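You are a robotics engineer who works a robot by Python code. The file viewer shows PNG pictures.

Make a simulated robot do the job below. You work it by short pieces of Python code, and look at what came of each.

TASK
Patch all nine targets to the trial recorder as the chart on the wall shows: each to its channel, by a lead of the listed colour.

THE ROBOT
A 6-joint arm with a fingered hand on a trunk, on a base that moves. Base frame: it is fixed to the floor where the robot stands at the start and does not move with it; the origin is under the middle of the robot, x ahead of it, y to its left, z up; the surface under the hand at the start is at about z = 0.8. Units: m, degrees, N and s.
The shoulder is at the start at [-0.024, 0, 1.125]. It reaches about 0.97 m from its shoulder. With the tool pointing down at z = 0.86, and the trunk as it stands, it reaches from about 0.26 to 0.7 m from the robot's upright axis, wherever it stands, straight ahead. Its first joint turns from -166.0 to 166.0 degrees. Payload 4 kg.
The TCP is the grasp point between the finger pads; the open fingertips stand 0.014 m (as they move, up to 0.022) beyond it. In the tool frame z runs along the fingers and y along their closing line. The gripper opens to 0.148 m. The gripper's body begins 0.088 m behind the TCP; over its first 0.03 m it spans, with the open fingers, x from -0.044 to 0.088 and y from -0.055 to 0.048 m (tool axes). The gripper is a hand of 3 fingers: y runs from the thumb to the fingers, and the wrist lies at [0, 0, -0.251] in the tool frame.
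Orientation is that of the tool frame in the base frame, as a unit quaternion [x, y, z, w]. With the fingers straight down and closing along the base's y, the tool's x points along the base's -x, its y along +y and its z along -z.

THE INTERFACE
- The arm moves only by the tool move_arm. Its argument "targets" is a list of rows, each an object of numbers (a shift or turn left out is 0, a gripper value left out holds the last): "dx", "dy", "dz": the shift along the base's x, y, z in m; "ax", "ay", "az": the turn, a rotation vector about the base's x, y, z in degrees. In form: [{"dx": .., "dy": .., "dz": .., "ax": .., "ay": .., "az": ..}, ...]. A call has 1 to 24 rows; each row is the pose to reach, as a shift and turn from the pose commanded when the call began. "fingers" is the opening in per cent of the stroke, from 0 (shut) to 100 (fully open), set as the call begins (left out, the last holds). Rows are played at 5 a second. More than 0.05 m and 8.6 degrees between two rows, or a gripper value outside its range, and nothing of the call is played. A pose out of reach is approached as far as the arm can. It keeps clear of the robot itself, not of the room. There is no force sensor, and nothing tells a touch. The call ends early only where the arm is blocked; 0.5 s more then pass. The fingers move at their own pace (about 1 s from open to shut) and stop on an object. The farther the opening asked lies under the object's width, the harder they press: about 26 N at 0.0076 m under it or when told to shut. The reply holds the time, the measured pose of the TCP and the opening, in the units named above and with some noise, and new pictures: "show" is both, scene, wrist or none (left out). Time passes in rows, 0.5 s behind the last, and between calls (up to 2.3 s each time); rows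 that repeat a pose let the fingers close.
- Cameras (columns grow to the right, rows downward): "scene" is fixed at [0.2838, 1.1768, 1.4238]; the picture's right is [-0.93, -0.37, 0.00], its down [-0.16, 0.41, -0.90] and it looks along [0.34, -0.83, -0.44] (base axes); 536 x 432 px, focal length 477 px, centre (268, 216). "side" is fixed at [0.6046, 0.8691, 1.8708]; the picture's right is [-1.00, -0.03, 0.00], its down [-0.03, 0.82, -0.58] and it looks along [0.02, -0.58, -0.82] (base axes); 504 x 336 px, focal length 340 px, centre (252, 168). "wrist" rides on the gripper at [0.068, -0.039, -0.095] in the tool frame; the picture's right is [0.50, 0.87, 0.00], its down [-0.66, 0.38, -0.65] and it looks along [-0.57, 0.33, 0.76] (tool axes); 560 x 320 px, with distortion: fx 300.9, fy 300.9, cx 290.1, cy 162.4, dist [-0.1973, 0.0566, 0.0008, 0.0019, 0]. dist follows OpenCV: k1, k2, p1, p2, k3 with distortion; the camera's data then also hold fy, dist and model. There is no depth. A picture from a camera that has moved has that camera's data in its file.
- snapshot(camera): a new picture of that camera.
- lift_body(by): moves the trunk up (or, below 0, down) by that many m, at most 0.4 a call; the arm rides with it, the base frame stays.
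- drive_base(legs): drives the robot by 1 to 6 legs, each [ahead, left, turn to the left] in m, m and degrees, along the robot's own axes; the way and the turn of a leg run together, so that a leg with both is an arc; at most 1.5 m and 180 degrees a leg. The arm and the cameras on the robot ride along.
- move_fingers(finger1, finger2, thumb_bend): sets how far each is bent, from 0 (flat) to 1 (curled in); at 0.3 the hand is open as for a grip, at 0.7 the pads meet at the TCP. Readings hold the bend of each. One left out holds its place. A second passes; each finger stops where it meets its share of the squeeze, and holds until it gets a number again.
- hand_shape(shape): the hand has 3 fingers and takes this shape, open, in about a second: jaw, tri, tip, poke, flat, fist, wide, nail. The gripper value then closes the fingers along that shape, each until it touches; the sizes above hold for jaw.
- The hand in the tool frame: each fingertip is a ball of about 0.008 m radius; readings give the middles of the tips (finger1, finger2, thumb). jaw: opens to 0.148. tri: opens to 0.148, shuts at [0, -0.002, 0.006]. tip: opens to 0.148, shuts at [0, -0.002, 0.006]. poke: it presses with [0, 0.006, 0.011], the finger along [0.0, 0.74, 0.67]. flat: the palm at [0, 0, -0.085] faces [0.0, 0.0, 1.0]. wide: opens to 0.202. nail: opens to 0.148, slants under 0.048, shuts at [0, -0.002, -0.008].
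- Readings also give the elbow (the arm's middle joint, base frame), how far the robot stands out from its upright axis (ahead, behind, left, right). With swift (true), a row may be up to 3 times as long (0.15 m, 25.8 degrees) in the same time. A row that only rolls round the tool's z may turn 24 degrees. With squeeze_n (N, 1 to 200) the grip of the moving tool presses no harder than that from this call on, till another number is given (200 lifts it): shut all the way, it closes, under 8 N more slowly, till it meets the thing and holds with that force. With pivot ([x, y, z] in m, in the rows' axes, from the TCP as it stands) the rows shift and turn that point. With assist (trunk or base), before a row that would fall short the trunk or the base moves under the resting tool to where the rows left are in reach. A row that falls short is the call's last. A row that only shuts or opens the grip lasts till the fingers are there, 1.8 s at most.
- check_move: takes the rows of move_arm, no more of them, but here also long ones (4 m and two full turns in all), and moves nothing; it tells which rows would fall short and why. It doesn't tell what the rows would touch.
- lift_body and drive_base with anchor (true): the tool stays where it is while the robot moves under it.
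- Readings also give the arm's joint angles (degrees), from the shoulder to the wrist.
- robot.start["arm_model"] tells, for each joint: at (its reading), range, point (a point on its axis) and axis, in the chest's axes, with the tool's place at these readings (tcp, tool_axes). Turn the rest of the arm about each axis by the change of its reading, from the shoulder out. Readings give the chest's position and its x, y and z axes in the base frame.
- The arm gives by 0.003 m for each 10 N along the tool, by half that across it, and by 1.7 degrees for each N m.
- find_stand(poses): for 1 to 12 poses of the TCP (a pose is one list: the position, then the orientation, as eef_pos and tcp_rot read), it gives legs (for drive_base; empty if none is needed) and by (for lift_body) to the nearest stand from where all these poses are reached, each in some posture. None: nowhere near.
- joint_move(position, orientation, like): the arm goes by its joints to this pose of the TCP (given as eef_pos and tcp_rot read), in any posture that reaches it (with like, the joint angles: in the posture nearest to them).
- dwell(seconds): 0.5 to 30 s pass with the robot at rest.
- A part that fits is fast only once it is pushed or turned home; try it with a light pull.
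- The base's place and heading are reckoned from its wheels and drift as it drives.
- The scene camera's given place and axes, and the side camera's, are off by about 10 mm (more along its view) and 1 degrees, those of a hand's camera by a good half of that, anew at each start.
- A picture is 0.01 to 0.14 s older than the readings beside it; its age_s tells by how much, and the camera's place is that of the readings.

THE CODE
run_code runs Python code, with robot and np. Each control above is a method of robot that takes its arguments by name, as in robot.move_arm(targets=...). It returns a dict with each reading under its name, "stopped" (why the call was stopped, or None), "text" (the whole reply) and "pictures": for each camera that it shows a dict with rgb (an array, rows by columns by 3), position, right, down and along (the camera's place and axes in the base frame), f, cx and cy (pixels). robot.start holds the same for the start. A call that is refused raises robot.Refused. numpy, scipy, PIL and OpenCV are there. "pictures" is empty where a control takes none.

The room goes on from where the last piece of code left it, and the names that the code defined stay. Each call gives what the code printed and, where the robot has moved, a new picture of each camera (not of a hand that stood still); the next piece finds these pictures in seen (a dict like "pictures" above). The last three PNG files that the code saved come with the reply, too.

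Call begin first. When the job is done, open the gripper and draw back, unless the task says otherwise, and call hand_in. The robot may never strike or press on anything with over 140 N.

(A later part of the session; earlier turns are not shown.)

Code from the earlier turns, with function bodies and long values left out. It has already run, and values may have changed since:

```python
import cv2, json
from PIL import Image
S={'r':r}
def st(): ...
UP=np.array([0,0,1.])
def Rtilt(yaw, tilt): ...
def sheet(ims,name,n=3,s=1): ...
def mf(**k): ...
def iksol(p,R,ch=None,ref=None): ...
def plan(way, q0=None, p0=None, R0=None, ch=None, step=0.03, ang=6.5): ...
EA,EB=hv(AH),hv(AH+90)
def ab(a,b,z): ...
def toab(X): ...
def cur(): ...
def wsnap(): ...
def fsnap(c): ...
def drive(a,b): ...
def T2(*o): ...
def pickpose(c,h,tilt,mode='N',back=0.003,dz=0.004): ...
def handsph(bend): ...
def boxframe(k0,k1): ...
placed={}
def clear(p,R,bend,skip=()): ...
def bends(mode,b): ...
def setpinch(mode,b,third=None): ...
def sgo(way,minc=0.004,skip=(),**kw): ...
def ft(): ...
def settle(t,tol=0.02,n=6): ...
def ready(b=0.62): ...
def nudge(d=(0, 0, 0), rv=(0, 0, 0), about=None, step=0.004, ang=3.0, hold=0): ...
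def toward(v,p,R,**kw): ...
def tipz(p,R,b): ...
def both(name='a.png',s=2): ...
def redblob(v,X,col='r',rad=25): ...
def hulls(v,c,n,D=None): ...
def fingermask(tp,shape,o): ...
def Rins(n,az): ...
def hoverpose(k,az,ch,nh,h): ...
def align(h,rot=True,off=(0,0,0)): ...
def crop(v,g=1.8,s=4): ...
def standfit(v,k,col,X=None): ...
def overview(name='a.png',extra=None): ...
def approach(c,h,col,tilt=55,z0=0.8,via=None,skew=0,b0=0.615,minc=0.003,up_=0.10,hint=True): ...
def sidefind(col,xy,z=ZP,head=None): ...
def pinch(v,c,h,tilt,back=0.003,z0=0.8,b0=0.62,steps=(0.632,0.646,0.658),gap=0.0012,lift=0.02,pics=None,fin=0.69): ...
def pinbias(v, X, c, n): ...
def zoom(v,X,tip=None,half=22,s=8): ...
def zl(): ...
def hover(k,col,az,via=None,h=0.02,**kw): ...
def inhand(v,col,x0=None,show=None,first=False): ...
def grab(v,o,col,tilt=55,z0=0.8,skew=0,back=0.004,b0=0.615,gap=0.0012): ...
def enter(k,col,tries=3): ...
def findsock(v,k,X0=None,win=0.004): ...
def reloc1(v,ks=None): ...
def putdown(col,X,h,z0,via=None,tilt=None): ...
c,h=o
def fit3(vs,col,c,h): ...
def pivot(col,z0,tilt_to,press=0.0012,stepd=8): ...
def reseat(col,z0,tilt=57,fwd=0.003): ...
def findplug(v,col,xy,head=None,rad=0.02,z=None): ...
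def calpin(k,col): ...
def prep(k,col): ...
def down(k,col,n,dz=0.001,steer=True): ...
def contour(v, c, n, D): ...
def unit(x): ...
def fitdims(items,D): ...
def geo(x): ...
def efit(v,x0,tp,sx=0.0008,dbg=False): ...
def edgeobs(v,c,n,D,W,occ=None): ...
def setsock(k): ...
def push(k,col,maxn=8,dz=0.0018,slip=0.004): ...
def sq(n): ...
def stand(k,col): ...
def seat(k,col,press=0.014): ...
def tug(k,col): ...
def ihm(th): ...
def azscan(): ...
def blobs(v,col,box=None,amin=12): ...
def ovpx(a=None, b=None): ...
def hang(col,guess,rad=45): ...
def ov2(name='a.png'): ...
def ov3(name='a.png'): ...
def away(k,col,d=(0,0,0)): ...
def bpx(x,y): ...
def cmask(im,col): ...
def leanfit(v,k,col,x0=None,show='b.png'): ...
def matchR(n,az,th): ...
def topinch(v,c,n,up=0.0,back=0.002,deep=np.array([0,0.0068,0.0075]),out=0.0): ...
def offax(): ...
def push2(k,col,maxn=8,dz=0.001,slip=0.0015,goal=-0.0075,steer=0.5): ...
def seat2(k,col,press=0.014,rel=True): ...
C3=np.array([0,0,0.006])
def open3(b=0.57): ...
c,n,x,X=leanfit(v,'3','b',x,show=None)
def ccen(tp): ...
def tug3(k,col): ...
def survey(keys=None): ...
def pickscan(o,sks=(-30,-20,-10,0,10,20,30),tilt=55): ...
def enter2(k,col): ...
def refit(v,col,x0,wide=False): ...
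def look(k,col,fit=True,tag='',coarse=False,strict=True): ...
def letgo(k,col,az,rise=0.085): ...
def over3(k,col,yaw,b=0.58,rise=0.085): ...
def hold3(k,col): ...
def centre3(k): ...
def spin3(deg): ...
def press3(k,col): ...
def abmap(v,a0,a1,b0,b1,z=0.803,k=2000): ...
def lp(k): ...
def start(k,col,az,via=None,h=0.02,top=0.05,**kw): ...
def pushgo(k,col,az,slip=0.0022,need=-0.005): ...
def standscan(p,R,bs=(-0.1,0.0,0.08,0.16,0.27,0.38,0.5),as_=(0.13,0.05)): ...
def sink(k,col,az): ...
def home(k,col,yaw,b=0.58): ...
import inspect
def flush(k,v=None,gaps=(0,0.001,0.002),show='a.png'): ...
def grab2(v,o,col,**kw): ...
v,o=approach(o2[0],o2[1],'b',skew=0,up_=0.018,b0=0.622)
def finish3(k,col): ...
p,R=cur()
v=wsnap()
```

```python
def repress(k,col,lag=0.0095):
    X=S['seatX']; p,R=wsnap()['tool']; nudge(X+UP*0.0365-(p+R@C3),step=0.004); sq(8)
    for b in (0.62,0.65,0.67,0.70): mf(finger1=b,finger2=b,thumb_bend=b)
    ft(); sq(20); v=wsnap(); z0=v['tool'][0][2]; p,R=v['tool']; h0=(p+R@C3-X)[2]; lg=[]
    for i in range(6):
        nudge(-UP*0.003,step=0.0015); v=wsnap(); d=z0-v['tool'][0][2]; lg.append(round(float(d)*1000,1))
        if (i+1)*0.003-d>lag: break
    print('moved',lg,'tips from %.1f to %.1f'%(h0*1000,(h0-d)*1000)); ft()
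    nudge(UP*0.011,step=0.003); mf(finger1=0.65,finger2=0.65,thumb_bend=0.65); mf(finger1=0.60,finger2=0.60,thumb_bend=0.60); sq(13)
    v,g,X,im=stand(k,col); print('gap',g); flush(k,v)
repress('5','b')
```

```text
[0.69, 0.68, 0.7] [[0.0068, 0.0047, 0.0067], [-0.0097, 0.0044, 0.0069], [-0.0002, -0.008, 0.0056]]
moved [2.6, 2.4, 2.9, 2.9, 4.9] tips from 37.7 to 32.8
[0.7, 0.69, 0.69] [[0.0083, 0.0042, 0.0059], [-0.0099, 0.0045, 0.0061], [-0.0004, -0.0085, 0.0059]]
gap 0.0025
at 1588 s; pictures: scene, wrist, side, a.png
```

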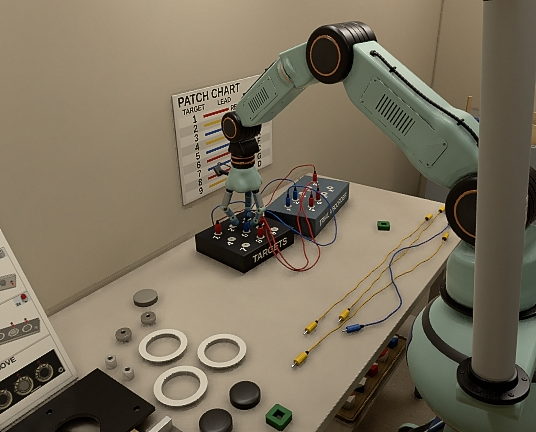

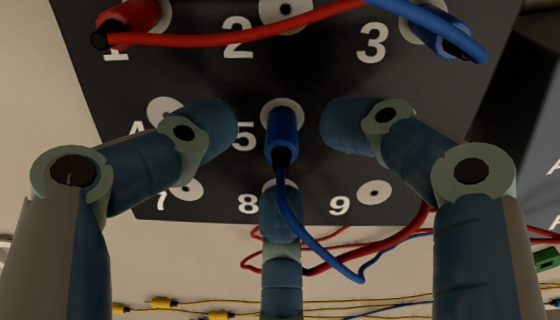

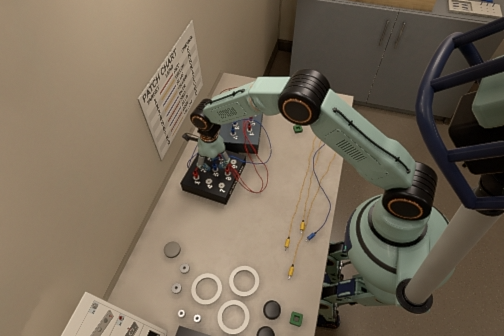

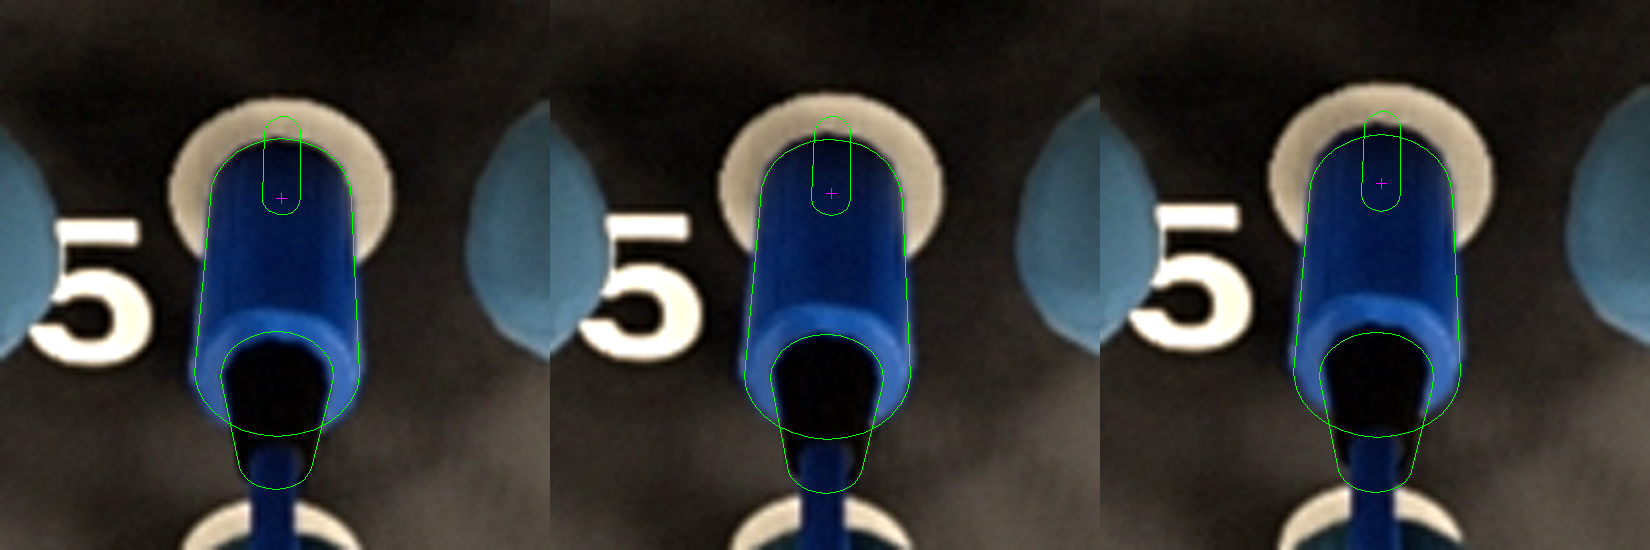

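```python
placed['5']='b'; nudge(UP*0.06,step=0.008); nudge(UP*0.07,step=0.015); nudge(UP*0.05,step=0.02); ov3('c.png')
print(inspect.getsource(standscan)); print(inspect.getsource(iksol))
c,h=lp('b2R'); o=sidefind('b',c,head=h); print(o,toab(o[0]))
p,R=pickpose(o[0],o[1],55,dz=0.007); standscan(p,R)
```

```text
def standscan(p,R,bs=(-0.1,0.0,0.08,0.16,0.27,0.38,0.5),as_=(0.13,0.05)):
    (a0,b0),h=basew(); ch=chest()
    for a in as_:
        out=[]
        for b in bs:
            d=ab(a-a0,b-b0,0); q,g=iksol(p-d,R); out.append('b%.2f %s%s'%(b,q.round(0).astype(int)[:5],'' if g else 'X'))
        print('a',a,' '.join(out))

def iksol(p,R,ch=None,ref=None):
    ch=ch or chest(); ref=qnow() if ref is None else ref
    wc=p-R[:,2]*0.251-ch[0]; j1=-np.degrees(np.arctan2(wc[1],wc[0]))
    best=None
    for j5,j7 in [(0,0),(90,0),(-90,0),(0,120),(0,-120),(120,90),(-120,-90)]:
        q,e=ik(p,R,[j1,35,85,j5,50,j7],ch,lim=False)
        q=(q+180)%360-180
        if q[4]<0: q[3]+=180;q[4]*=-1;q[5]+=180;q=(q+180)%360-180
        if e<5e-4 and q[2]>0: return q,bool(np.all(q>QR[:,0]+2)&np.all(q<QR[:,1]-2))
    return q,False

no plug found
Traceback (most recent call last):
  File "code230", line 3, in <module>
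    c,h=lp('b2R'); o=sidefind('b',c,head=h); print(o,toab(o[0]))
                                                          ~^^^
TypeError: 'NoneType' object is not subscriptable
at 1593 s; pictures: scene, wrist, side, c.png
```

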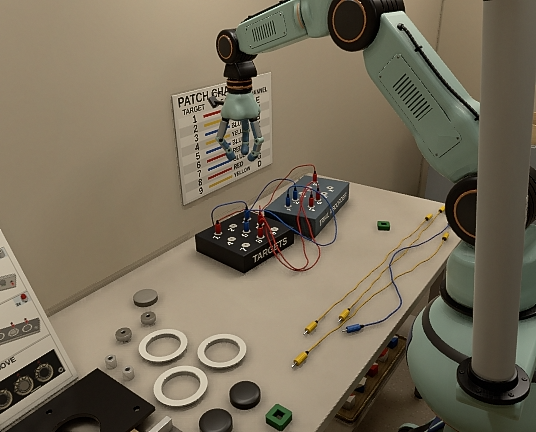

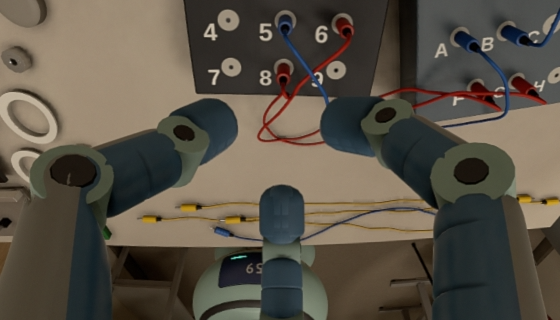

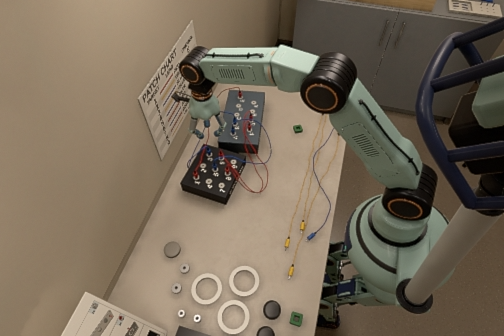

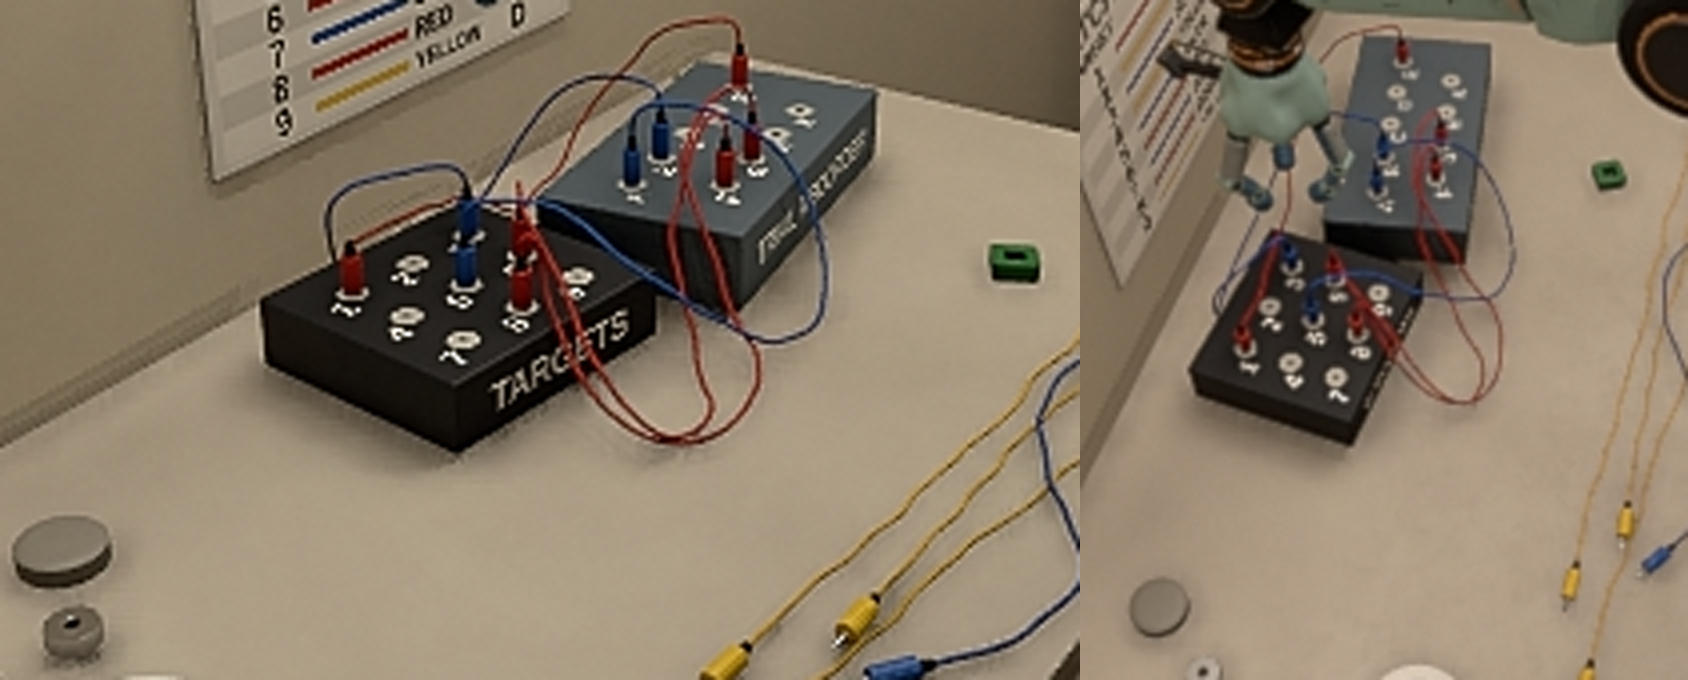

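```python
c,h=lp('b2R'); p,R=pickpose(c,h,55,dz=0.007); standscan(p,R,bs=(0.16,0.22,0.27,0.33,0.38,0.45),as_=(0.135,0.09,0.05))
for az in (45,75,100,120,135,150,195,210,228,245,260,280,300):
    p,R=hoverpose('C',az,*S['ih'][:2],-0.009); print(az,clear(p,R,[0.65,0.65,1.0]))
for az in (45,228):
    p,R=hoverpose('C',az,*S['ih'][:2],-0.009); standscan(p,R,bs=(0.1,0.16,0.22,0.27,0.33),as_=(0.135,0.09))
```

```text
a 0.135 b0.16 [  15   51  151 -120   64]X b0.22 [  29   50  147 -130   65]X b0.27 [  38   49  143 -136   63] b0.33 [  47   49  136 -142   59] b0.38 [  52   49  130 -145   55] b0.45 [  58   51  120 -147   47]
a 0.09 b0.16 [  12   48  144 -113   59] b0.22 [  24   48  141 -122   60] b0.27 [  33   48  137 -128   58] b0.33 [  41   48  131 -134   55] b0.38 [  47   49  125 -137   51] b0.45 [  53   52  115 -139   44]
a 0.05 b0.16 [  11   47  139 -107   56] b0.22 [  21   47  136 -116   56] b0.27 [  29   47  132 -122   55] b0.33 [  37   48  126 -127   52] b0.38 [  43   50  120 -130   48] b0.45 [  49   52  110 -132   42]
45 {'wall': 0.0169, 'rbox': 0.0143, 'B': 0.0133}
75 {'rbox': 0.0143, 'B': -0.0062, 'G': 0.0179, 'A': 0.0087}
100 {'rbox': 0.0143, 'B': 0.0026, 'F': 0.0206, 'G': 0.0166, 'A': 0.016}
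120 {'rbox': 0.0143, 'B': 0.011, 'F': 0.0024, 'G': 0.0136, 'A': 0.0125}
135 {'rbox': 0.0143, 'B': 0.0034, 'F': 0.0139, 'G': -0.0016}
150 {'rbox': 0.0143, 'B': 0.0013, 'F': 0.0139, 'G': -0.0101}
195 {'rbox': 0.0143, 'B': 0.0203, 'G': 0.0142}
210 {'rbox': 0.0143, 'G': 0.0115}
228 {'rbox': 0.0143, 'G': 0.0176}
245 {'rbox': 0.0143, 'E': 0.0175}
260 {'rbox': 0.0143, 'E': 0.0063}
280 {'rbox': 0.0143, 'E': 0.0161}
300 {'wall': -0.0224, 'rbox': 0.0143, 'E': 0.0127}
a 0.135 b0.10 [-10  70  37 -33  97] b0.16 [ -6  67  42 -34  92] b0.22 [ -1  66  44 -36  89] b0.27 [  4  66  43 -37  87] b0.33 [  8  68  39 -38  85]
a 0.09 b0.10 [-10  84   5 -34 111]X b0.16 [ -5  83   8 -35 107]X b0.22 [ -1  82  10 -36 103]X b0.27 [  3  71  32 -36  91]X b0.33 [  8  80  14 -38  96]X
a 0.135 b0.10 [21 45 92 64 53] b0.16 [27 48 85 59 58] b0.22 [32 52 77 55 63] b0.27 [36 56 68 52 68] b0.33 [40 63 54 49 76]
a 0.09 b0.10 [20 50 81 61 55] b0.16 [25 53 74 57 60] b0.22 [30 57 65 53 66] b0.27 [34 62 54 51 72] b0.33 [38 72 34 48 81]
at 1593 s; pictures: none, as the robot has not moved
```

```python
sgo([(ab(0.60,0.33,1.10),Rtilt(100,0))]); ready(0.615)
drive(0.13,0.28); v=wsnap(); reloc1(v)
c,h=lp('b2R'); o=sidefind('b',c,head=h); print(o)
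if o is None: o=(c,h)
pickscan(o)
p,R=pickpose(o[0],o[1],55,dz=0.016); rows,ok,q=plan([(ab(0.50,0.05,1.08),None),(p+UP*0.14,R),(p,R)]); print(ok,q.round(0))
for p_,R_ in rows[::4]: print(toab(p_).round(3),R_[:,2].round(2))
```

```text
drive [[-0.0035313995836377477, -0.16680558973832244, 0]] None (array([0.1302, 0.2788]), np.float64(-14.342448612459654))
reloc 3 [0.1 0.5 0. ]
no plug found
None
-30 [ 33.  48. 125. -90.  51.  -1.] True {}
-20 [  33.   48.  131. -105.   52.    8.] True {}
-10 [  35.   48.  137. -121.   56.   14.] True {}
0 [  39.   49.  142. -136.   62.   18.] True {}
10 [  44.   51.  145. -151.   70.   18.] False {}
20 [  51.   53.  148. -166.   77.   14.] False {}
30 [ 60.  54. 148. 178.  81.   7.] False {}
plan: no good IK [ 0.2588 -0.1709  0.9713] [  41.2998   17.7166  149.0638 -125.8072   46.488    -3.7201]
False [  39.   47.  142. -136.   62.   18.]
[0.582 0.143 1.097] [ 0.  0. -1.]
[0.516 0.069 1.083] [ 0.  0. -1.]
[0.476 0.033 1.067] [-0.21 -0.1  -0.97]
[0.444 0.009 1.051] [-0.43 -0.24 -0.87]
[ 0.412 -0.014  1.034] [-0.56 -0.4  -0.73]
[ 0.381 -0.037  1.017] [-0.58 -0.55 -0.6 ]
[ 0.349 -0.061  1.001] [-0.5  -0.68 -0.53]
[ 0.317 -0.084  0.984] [-0.37 -0.77 -0.53]
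[ 0.293 -0.101  0.943] [-0.24 -0.78 -0.57]
[ 0.293 -0.101  0.831] [-0.24 -0.78 -0.57]
at 1601 s; pictures: scene, wrist, side
```

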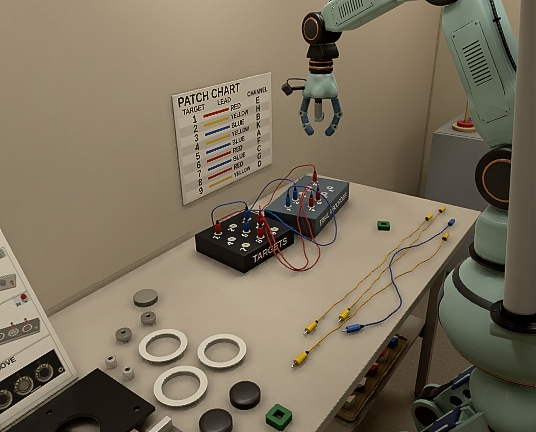

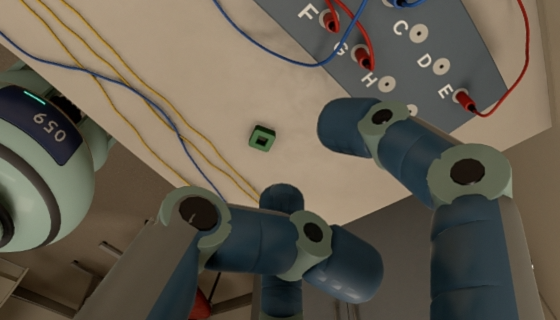

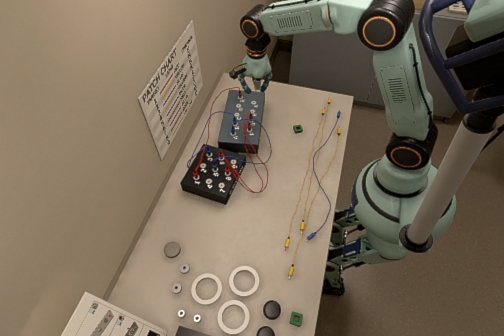

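```python
drive(0.125,0.35); v=wsnap(); reloc1(v)
pickscan((c,h),sks=(-10,0,10))
v,o=approach(c,h,'b',via=[(ab(0.50,0.03,1.08),None)],skew=0,up_=0.12); ov3('a.png')
```

```text
drive [[-0.005030790470228552, 0.0707471300571727, 0]] None (array([0.1199, 0.3507]), np.float64(-14.242448612459654))
reloc 2 [1.3 0.9 0. ]
-10 [  44.   49.  128. -125.   52.    6.] True {}
0 [  48.   49.  133. -142.   56.   11.] True {}
10 [  53.   50.  136. -157.   62.   12.] True {}
off by [-0.0004  0.0023 -0.0033] 0.5
pos [0.2568, -0.1725, 0.8277] q [48.0, 48.2, 0.0, 133.9, -141.7, 57.0, 11.0] w 0.0371 [0.61, 0.61, 1.0] [[0.0217, 0.0122, 0.0061], [-0.0216, 0.0135, 0.0066], [-0.0001, 0.0295, -0.0384]] base [0.2052, 0.3074, -14.5] t 1612.7
plug (array([ 0.2633, -0.1751,  0.806 ]), np.float64(-106.24298790500839)) {'table': -0.0021}
at 1613 s; pictures: scene, wrist, side, b.png, a.png
```

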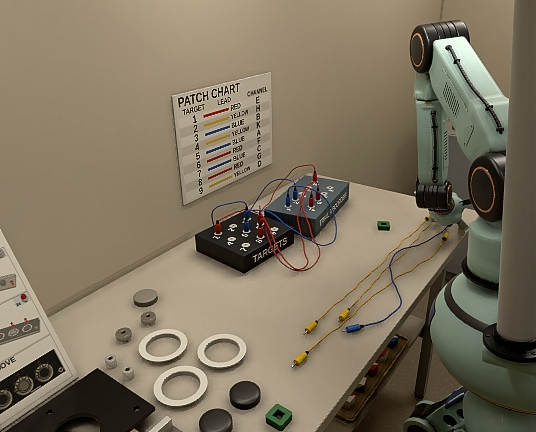

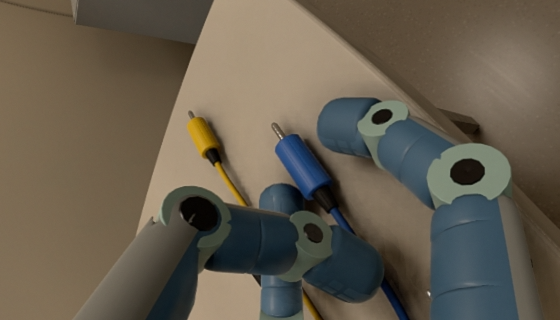

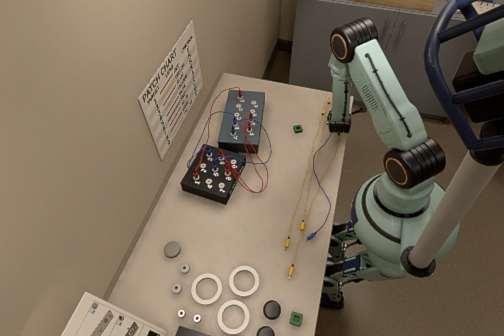

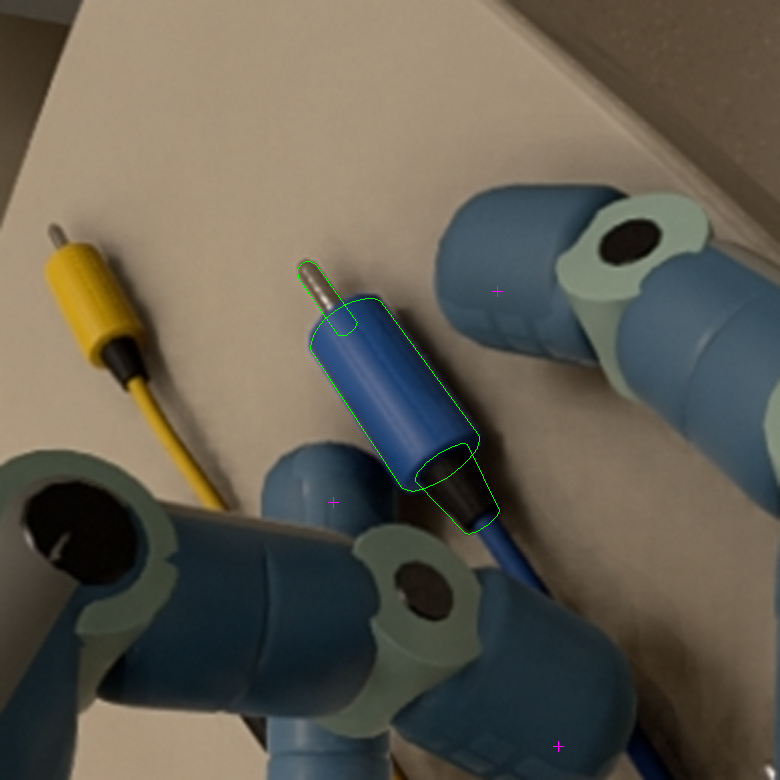

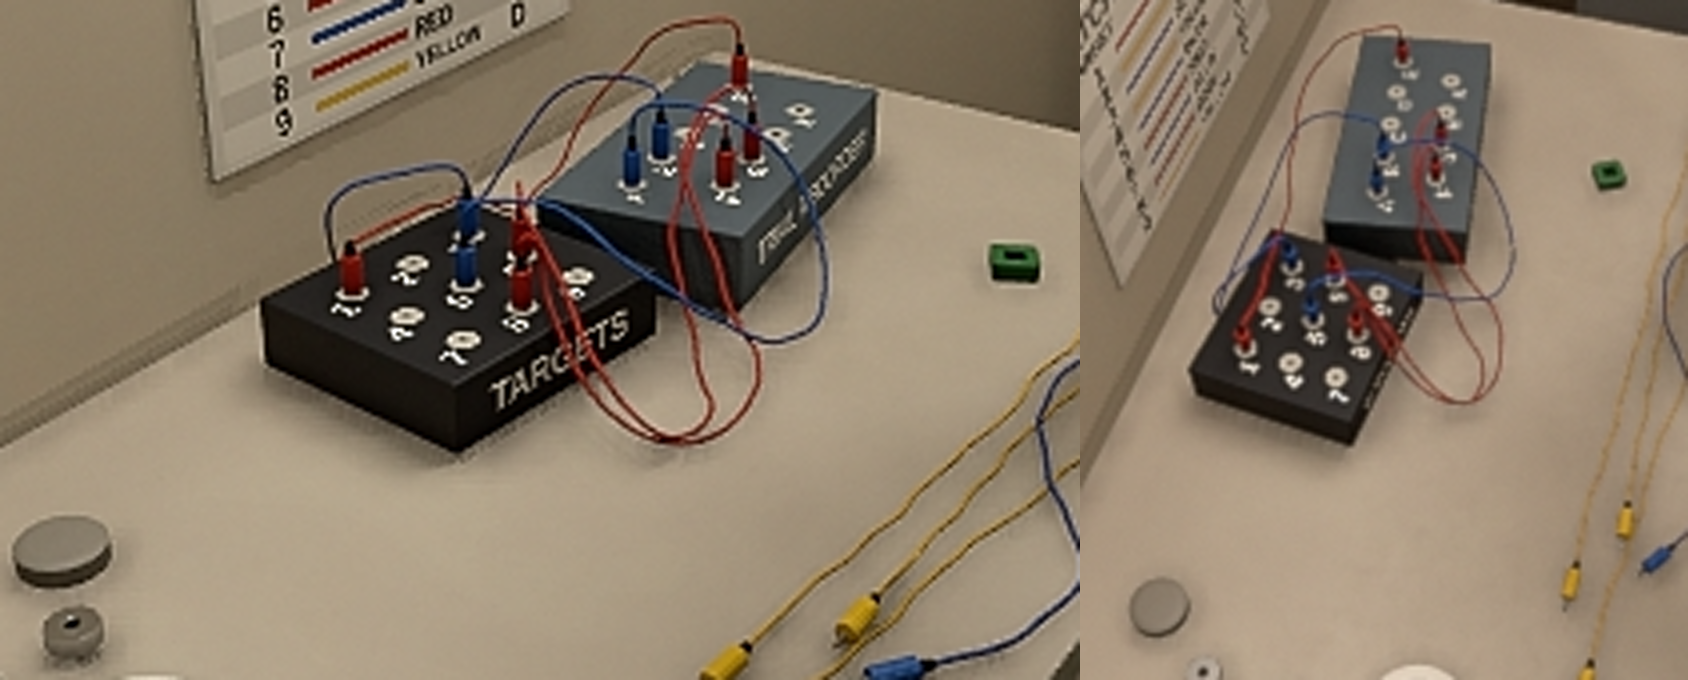

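```python
ok=grab2(v,o,'b',skew=0,back=0.002,gap=0.0); print(offax())
```

```text
[[ 21.7  12.2   6.1 -21.6  13.5   6.6]
 [ 18.4   9.8   6.3 -18.3  10.4   6. ]
 [ 16.5   8.2   6.2 -15.4   9.1   6.6]
 [ 15.8   7.9   6.1 -15.    8.2   6.2]
 [ 11.8   5.7   7.2 -12.8   6.3   7.9]
 [ 11.8   5.7   7.2 -13.7   7.6   8.7]]
in hand [-0.001   0.008   0.0138] [36.1  1.4] tips along -0.0039 off axis 0.0046 sep 0.0256
True [0.001  0.0069 0.0112] [35.5321  0.6123] {'sd': np.float64(0.0002978866607757023), 'n': 42, 'tot': 43}
(np.float64(2.1), np.float64(2.5), np.float64(25.6))
at 1621 s; pictures: scene, wrist, side, a.png, b.png
```

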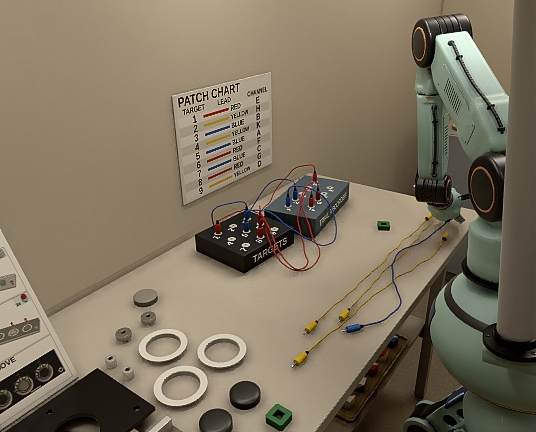

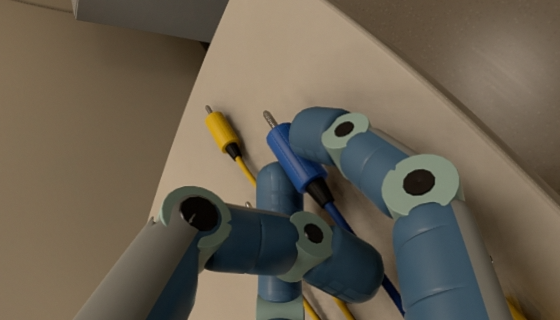

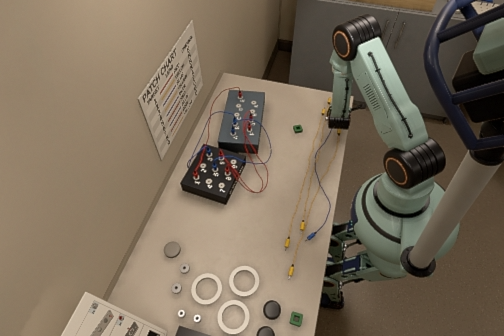

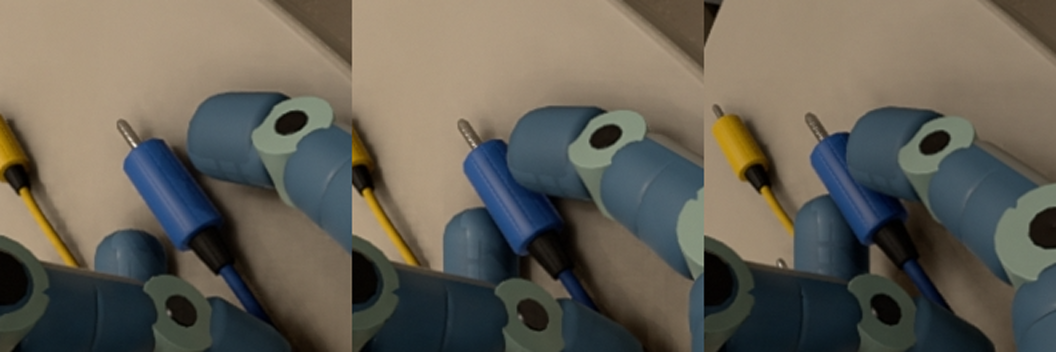

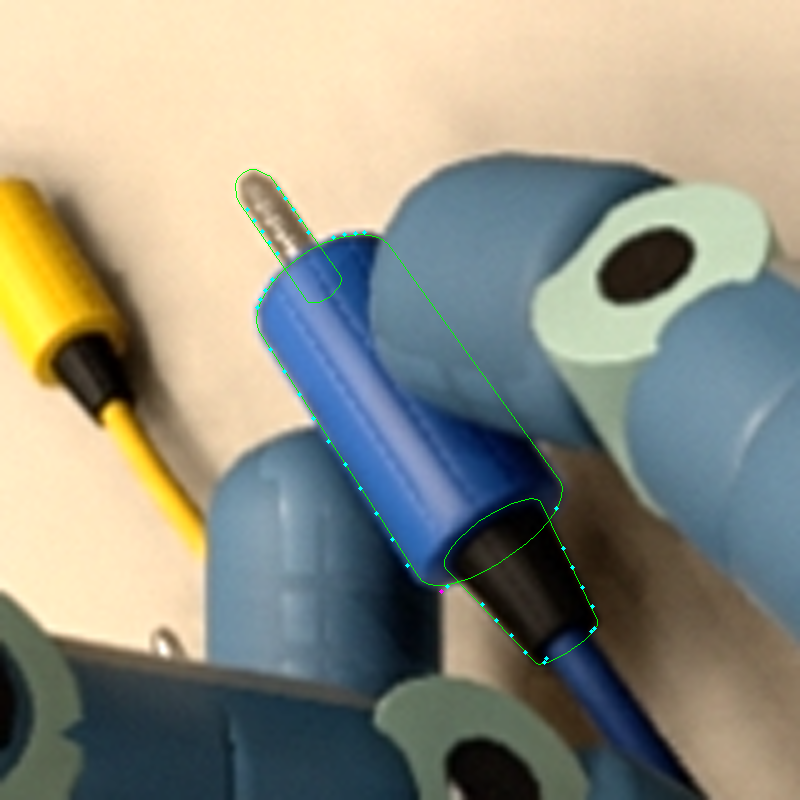

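```python
R=Rins(S['ih'][1],228)
sgo([(cur()[0]+UP*0.05+EB*0.008,None)],step=0.012)
sgo([(ab(0.35,-0.05,0.98),None),(ab(0.45,0.03,1.06),R)],step=0.02); st()
def ov4(name='a.png'):
    a=fsnap('scene')['rgb'][160:390,180:480]; b=fsnap('side')['rgb'][70:300,170:370]
    Image.fromarray(np.hstack([cv2.resize(a,None,fx=3.4,fy=3.4,interpolation=cv2.INTER_CUBIC),cv2.resize(b,None,fx=3.4,fy=3.4,interpolation=cv2.INTER_CUBIC)])).save(name)
ov4()
```

```text
pos [0.4414, -0.087, 1.0572] q [59.7, 27.1, 0.0, 93.3, 36.4, 80.1, -138.0] w 0.0381 [0.66, 0.66, 1.0] [[0.0118, 0.0057, 0.0072], [-0.0122, 0.0071, 0.0079], [-0.0001, 0.0295, -0.0384]] base [0.2052, 0.3074, -14.5] t 1630.9
at 1631 s; pictures: scene, wrist, side, a.png
```

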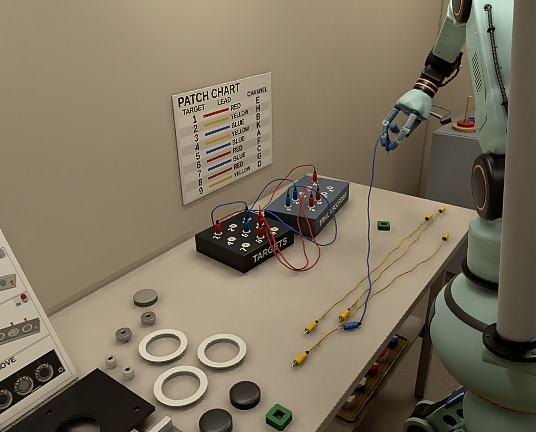

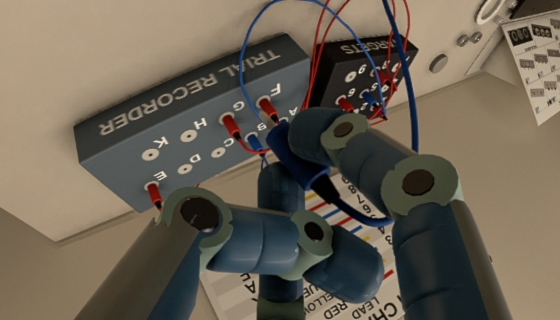

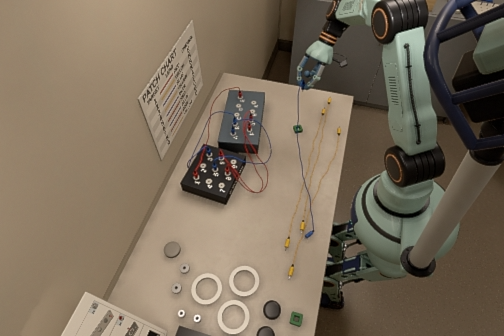

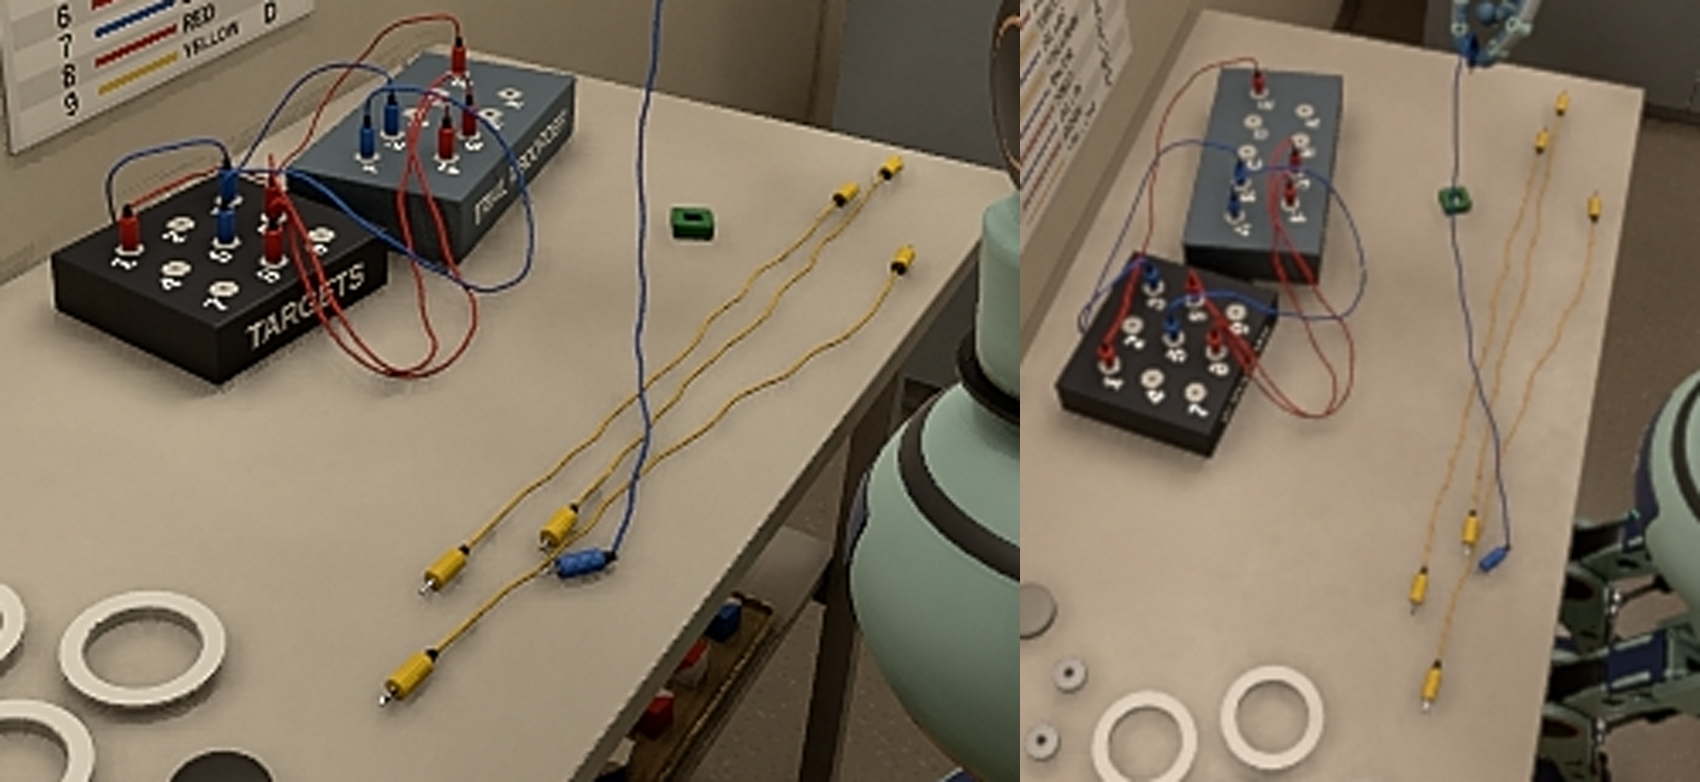

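```python
print(iksol(ab(0.66,0.10,1.20),R))
sgo([(ab(0.52,0.12,1.13),R),(ab(0.60,0.14,1.20),R)],step=0.01); st(); ov4()
```

```text
(array([  40.148 ,   35.623 ,   50.5406,   39.7064,   95.5052, -102.3712]), True)
pos [0.6157, -0.0197, 1.1992] q [40.9, 21.7, 0.0, 74.4, 39.6, 88.4, -109.5] w 0.0378 [0.66, 0.66, 1.0] [[0.0118, 0.0057, 0.0072], [-0.0122, 0.0071, 0.0079], [-0.0001, 0.0295, -0.0384]] base [0.2052, 0.3074, -14.5] t 1637.9
at 1638 s; pictures: scene, wrist, side, a.png
```

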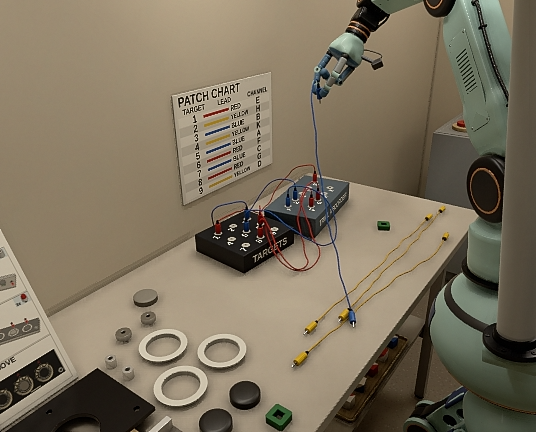

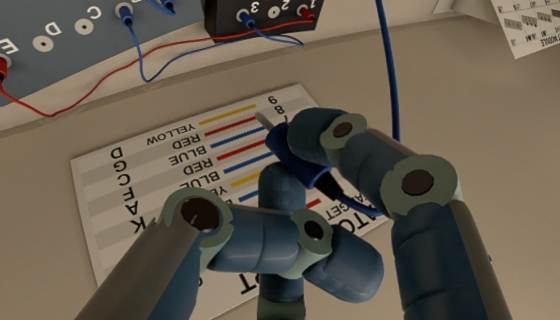

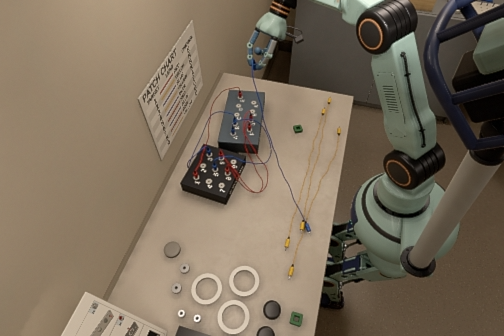

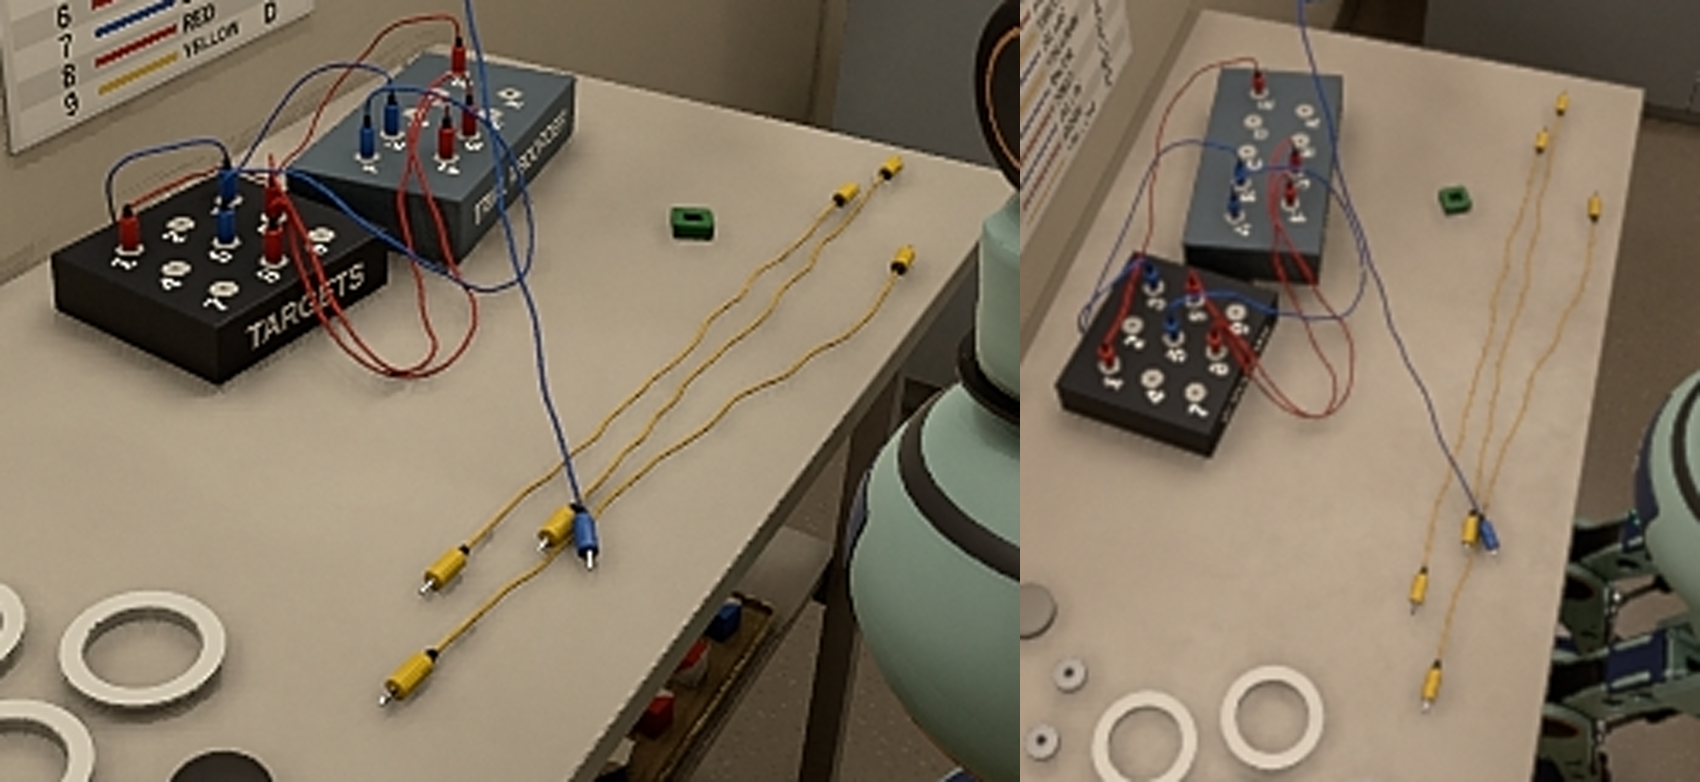

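```python
v=wsnap(); ih=refit(v,'b',S['ih'][2],wide=True); print(ih[0],ih[2][3:]*2,S['efit']); S['ih']=ih; print(offax())
for t in [(0.62,0.18,1.28),(0.64,0.18,1.30),(0.66,0.2,1.30)]: print(t,iksol(ab(*t),R))
sgo([(ab(0.62,0.18,1.28),R)],step=0.008); st(); ov4()
v=wsnap(); ih=refit(v,'b',S['ih'][2],wide=True); print(ih[0],ih[2][3:]*2,S['efit']); S['ih']=ih; print(offax()); Image.fromarray(S['dbg']).save('b.png')
```

```text
[0.0011 0.0078 0.0128] [46.9743 -2.7823] {'sd': np.float64(0.0009006221267346831), 'n': 38, 'tot': 40}
(np.float64(4.8), np.float64(2.5), np.float64(24.1))
(0.62, 0.18, 1.28) (array([ 36.8561,  19.9455,  63.3345,  39.8258,  95.6269, -97.9843]), True)
(0.64, 0.18, 1.3) (array([ 35.7157,  24.0635,  53.1958,  40.2632,  99.5152, -93.2089]), True)
(0.66, 0.2, 1.3) (array([ 32.6585,  25.439 ,  50.5498,  40.0484,  98.5676, -90.0777]), True)
pos [0.6458, 0.0128, 1.2798] q [36.7, 20.4, 0.0, 62.6, 39.5, 96.0, -97.8] w 0.0381 [0.67, 0.66, 1.0] [[0.0121, 0.0058, 0.0073], [-0.0121, 0.0078, 0.0079], [-0.0001, 0.0295, -0.0384]] base [0.2052, 0.3074, -14.5] t 1641.9
[0.001  0.0082 0.0131] [44.486  1.028] {'sd': np.float64(0.0017889116715405838), 'n': 21, 'tot': 30}
(np.float64(4.9), np.float64(3.0), np.float64(24.3))
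at 1643 s; pictures: scene, wrist, side, a.png, b.png
```

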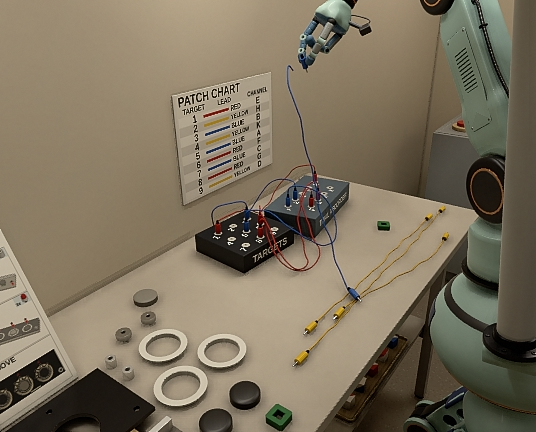

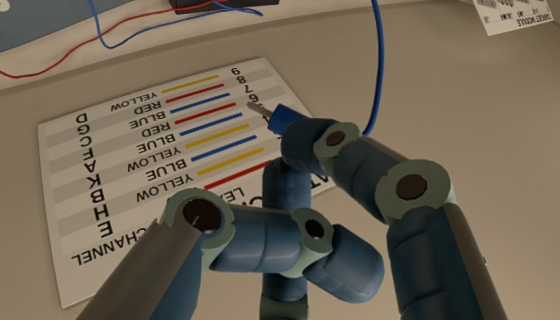

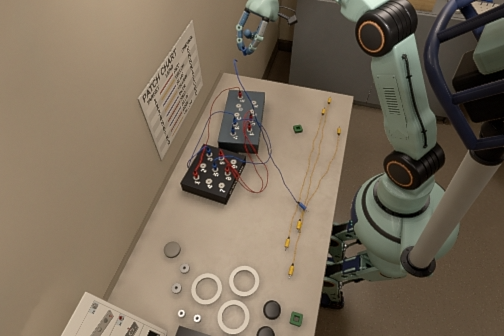

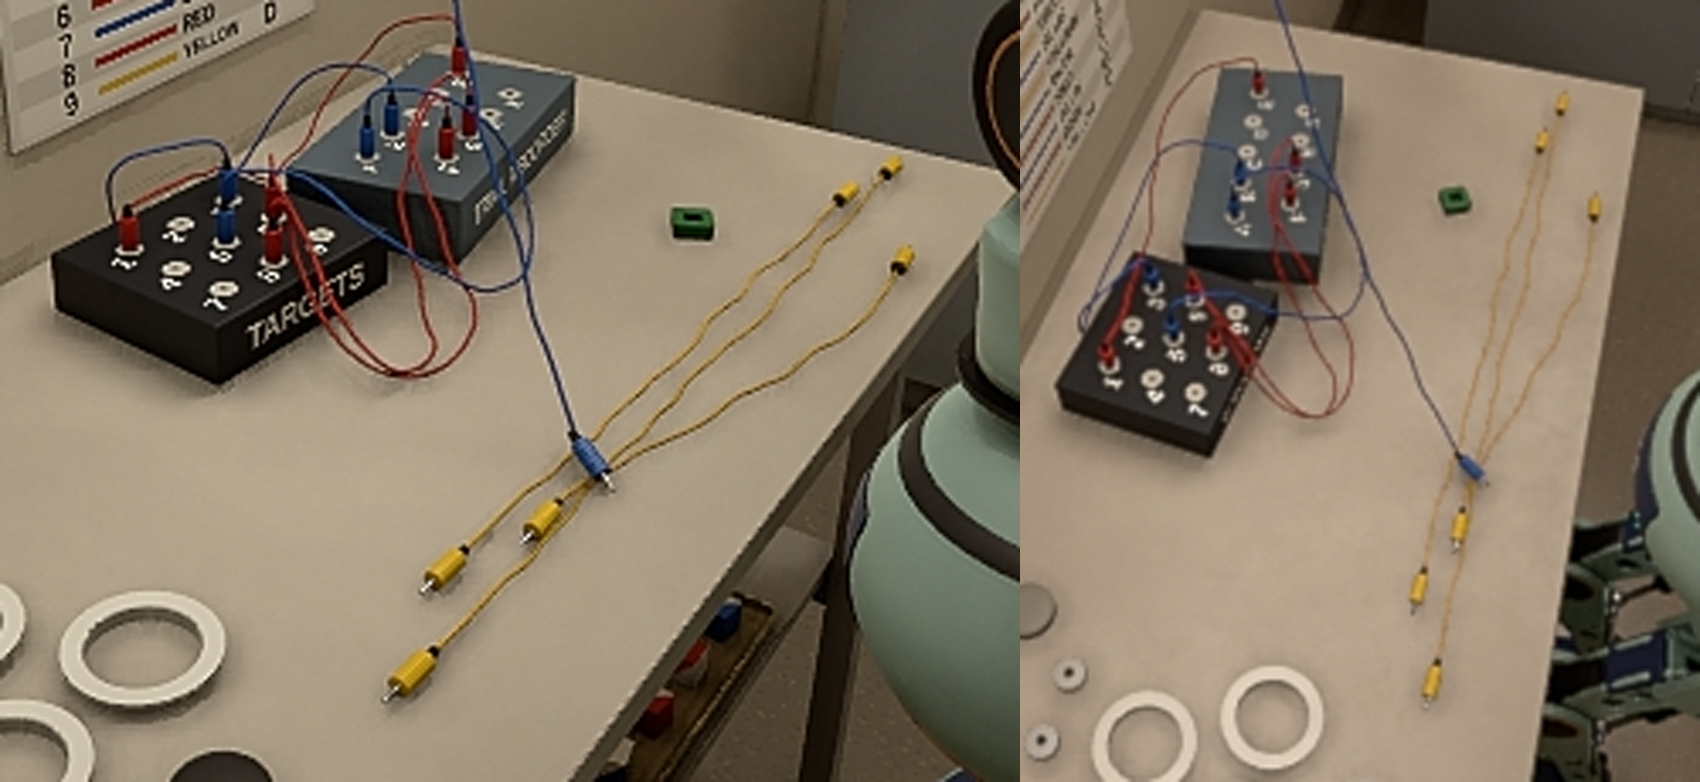

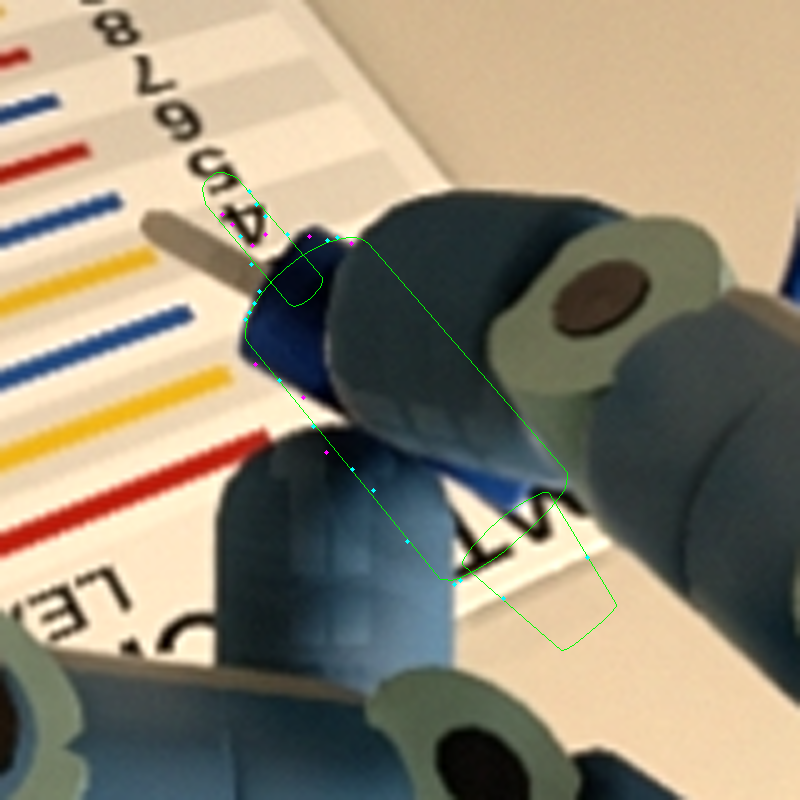

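```python
S['r']=robot.dwell(seconds=2.0); st(); ov4()
sheet([abmap(fsnap('side'),0.25,0.88,-0.25,0.65,k=1500)],'b.png',1,1.0)
```

```text
pos [0.6453, 0.013, 1.28] q [36.8, 20.3, 0.0, 62.8, 39.7, 95.9, -97.9] w 0.0382 [0.68, 0.71, 1.0] [[0.0094, 0.0051, 0.0069], [-0.0031, 0.0059, 0.005], [-0.0006, 0.0283, -0.0405]] base [0.2052, 0.3074, -14.5] t 1645.3
at 1645 s; pictures: scene, wrist, side, a.png, b.png
```

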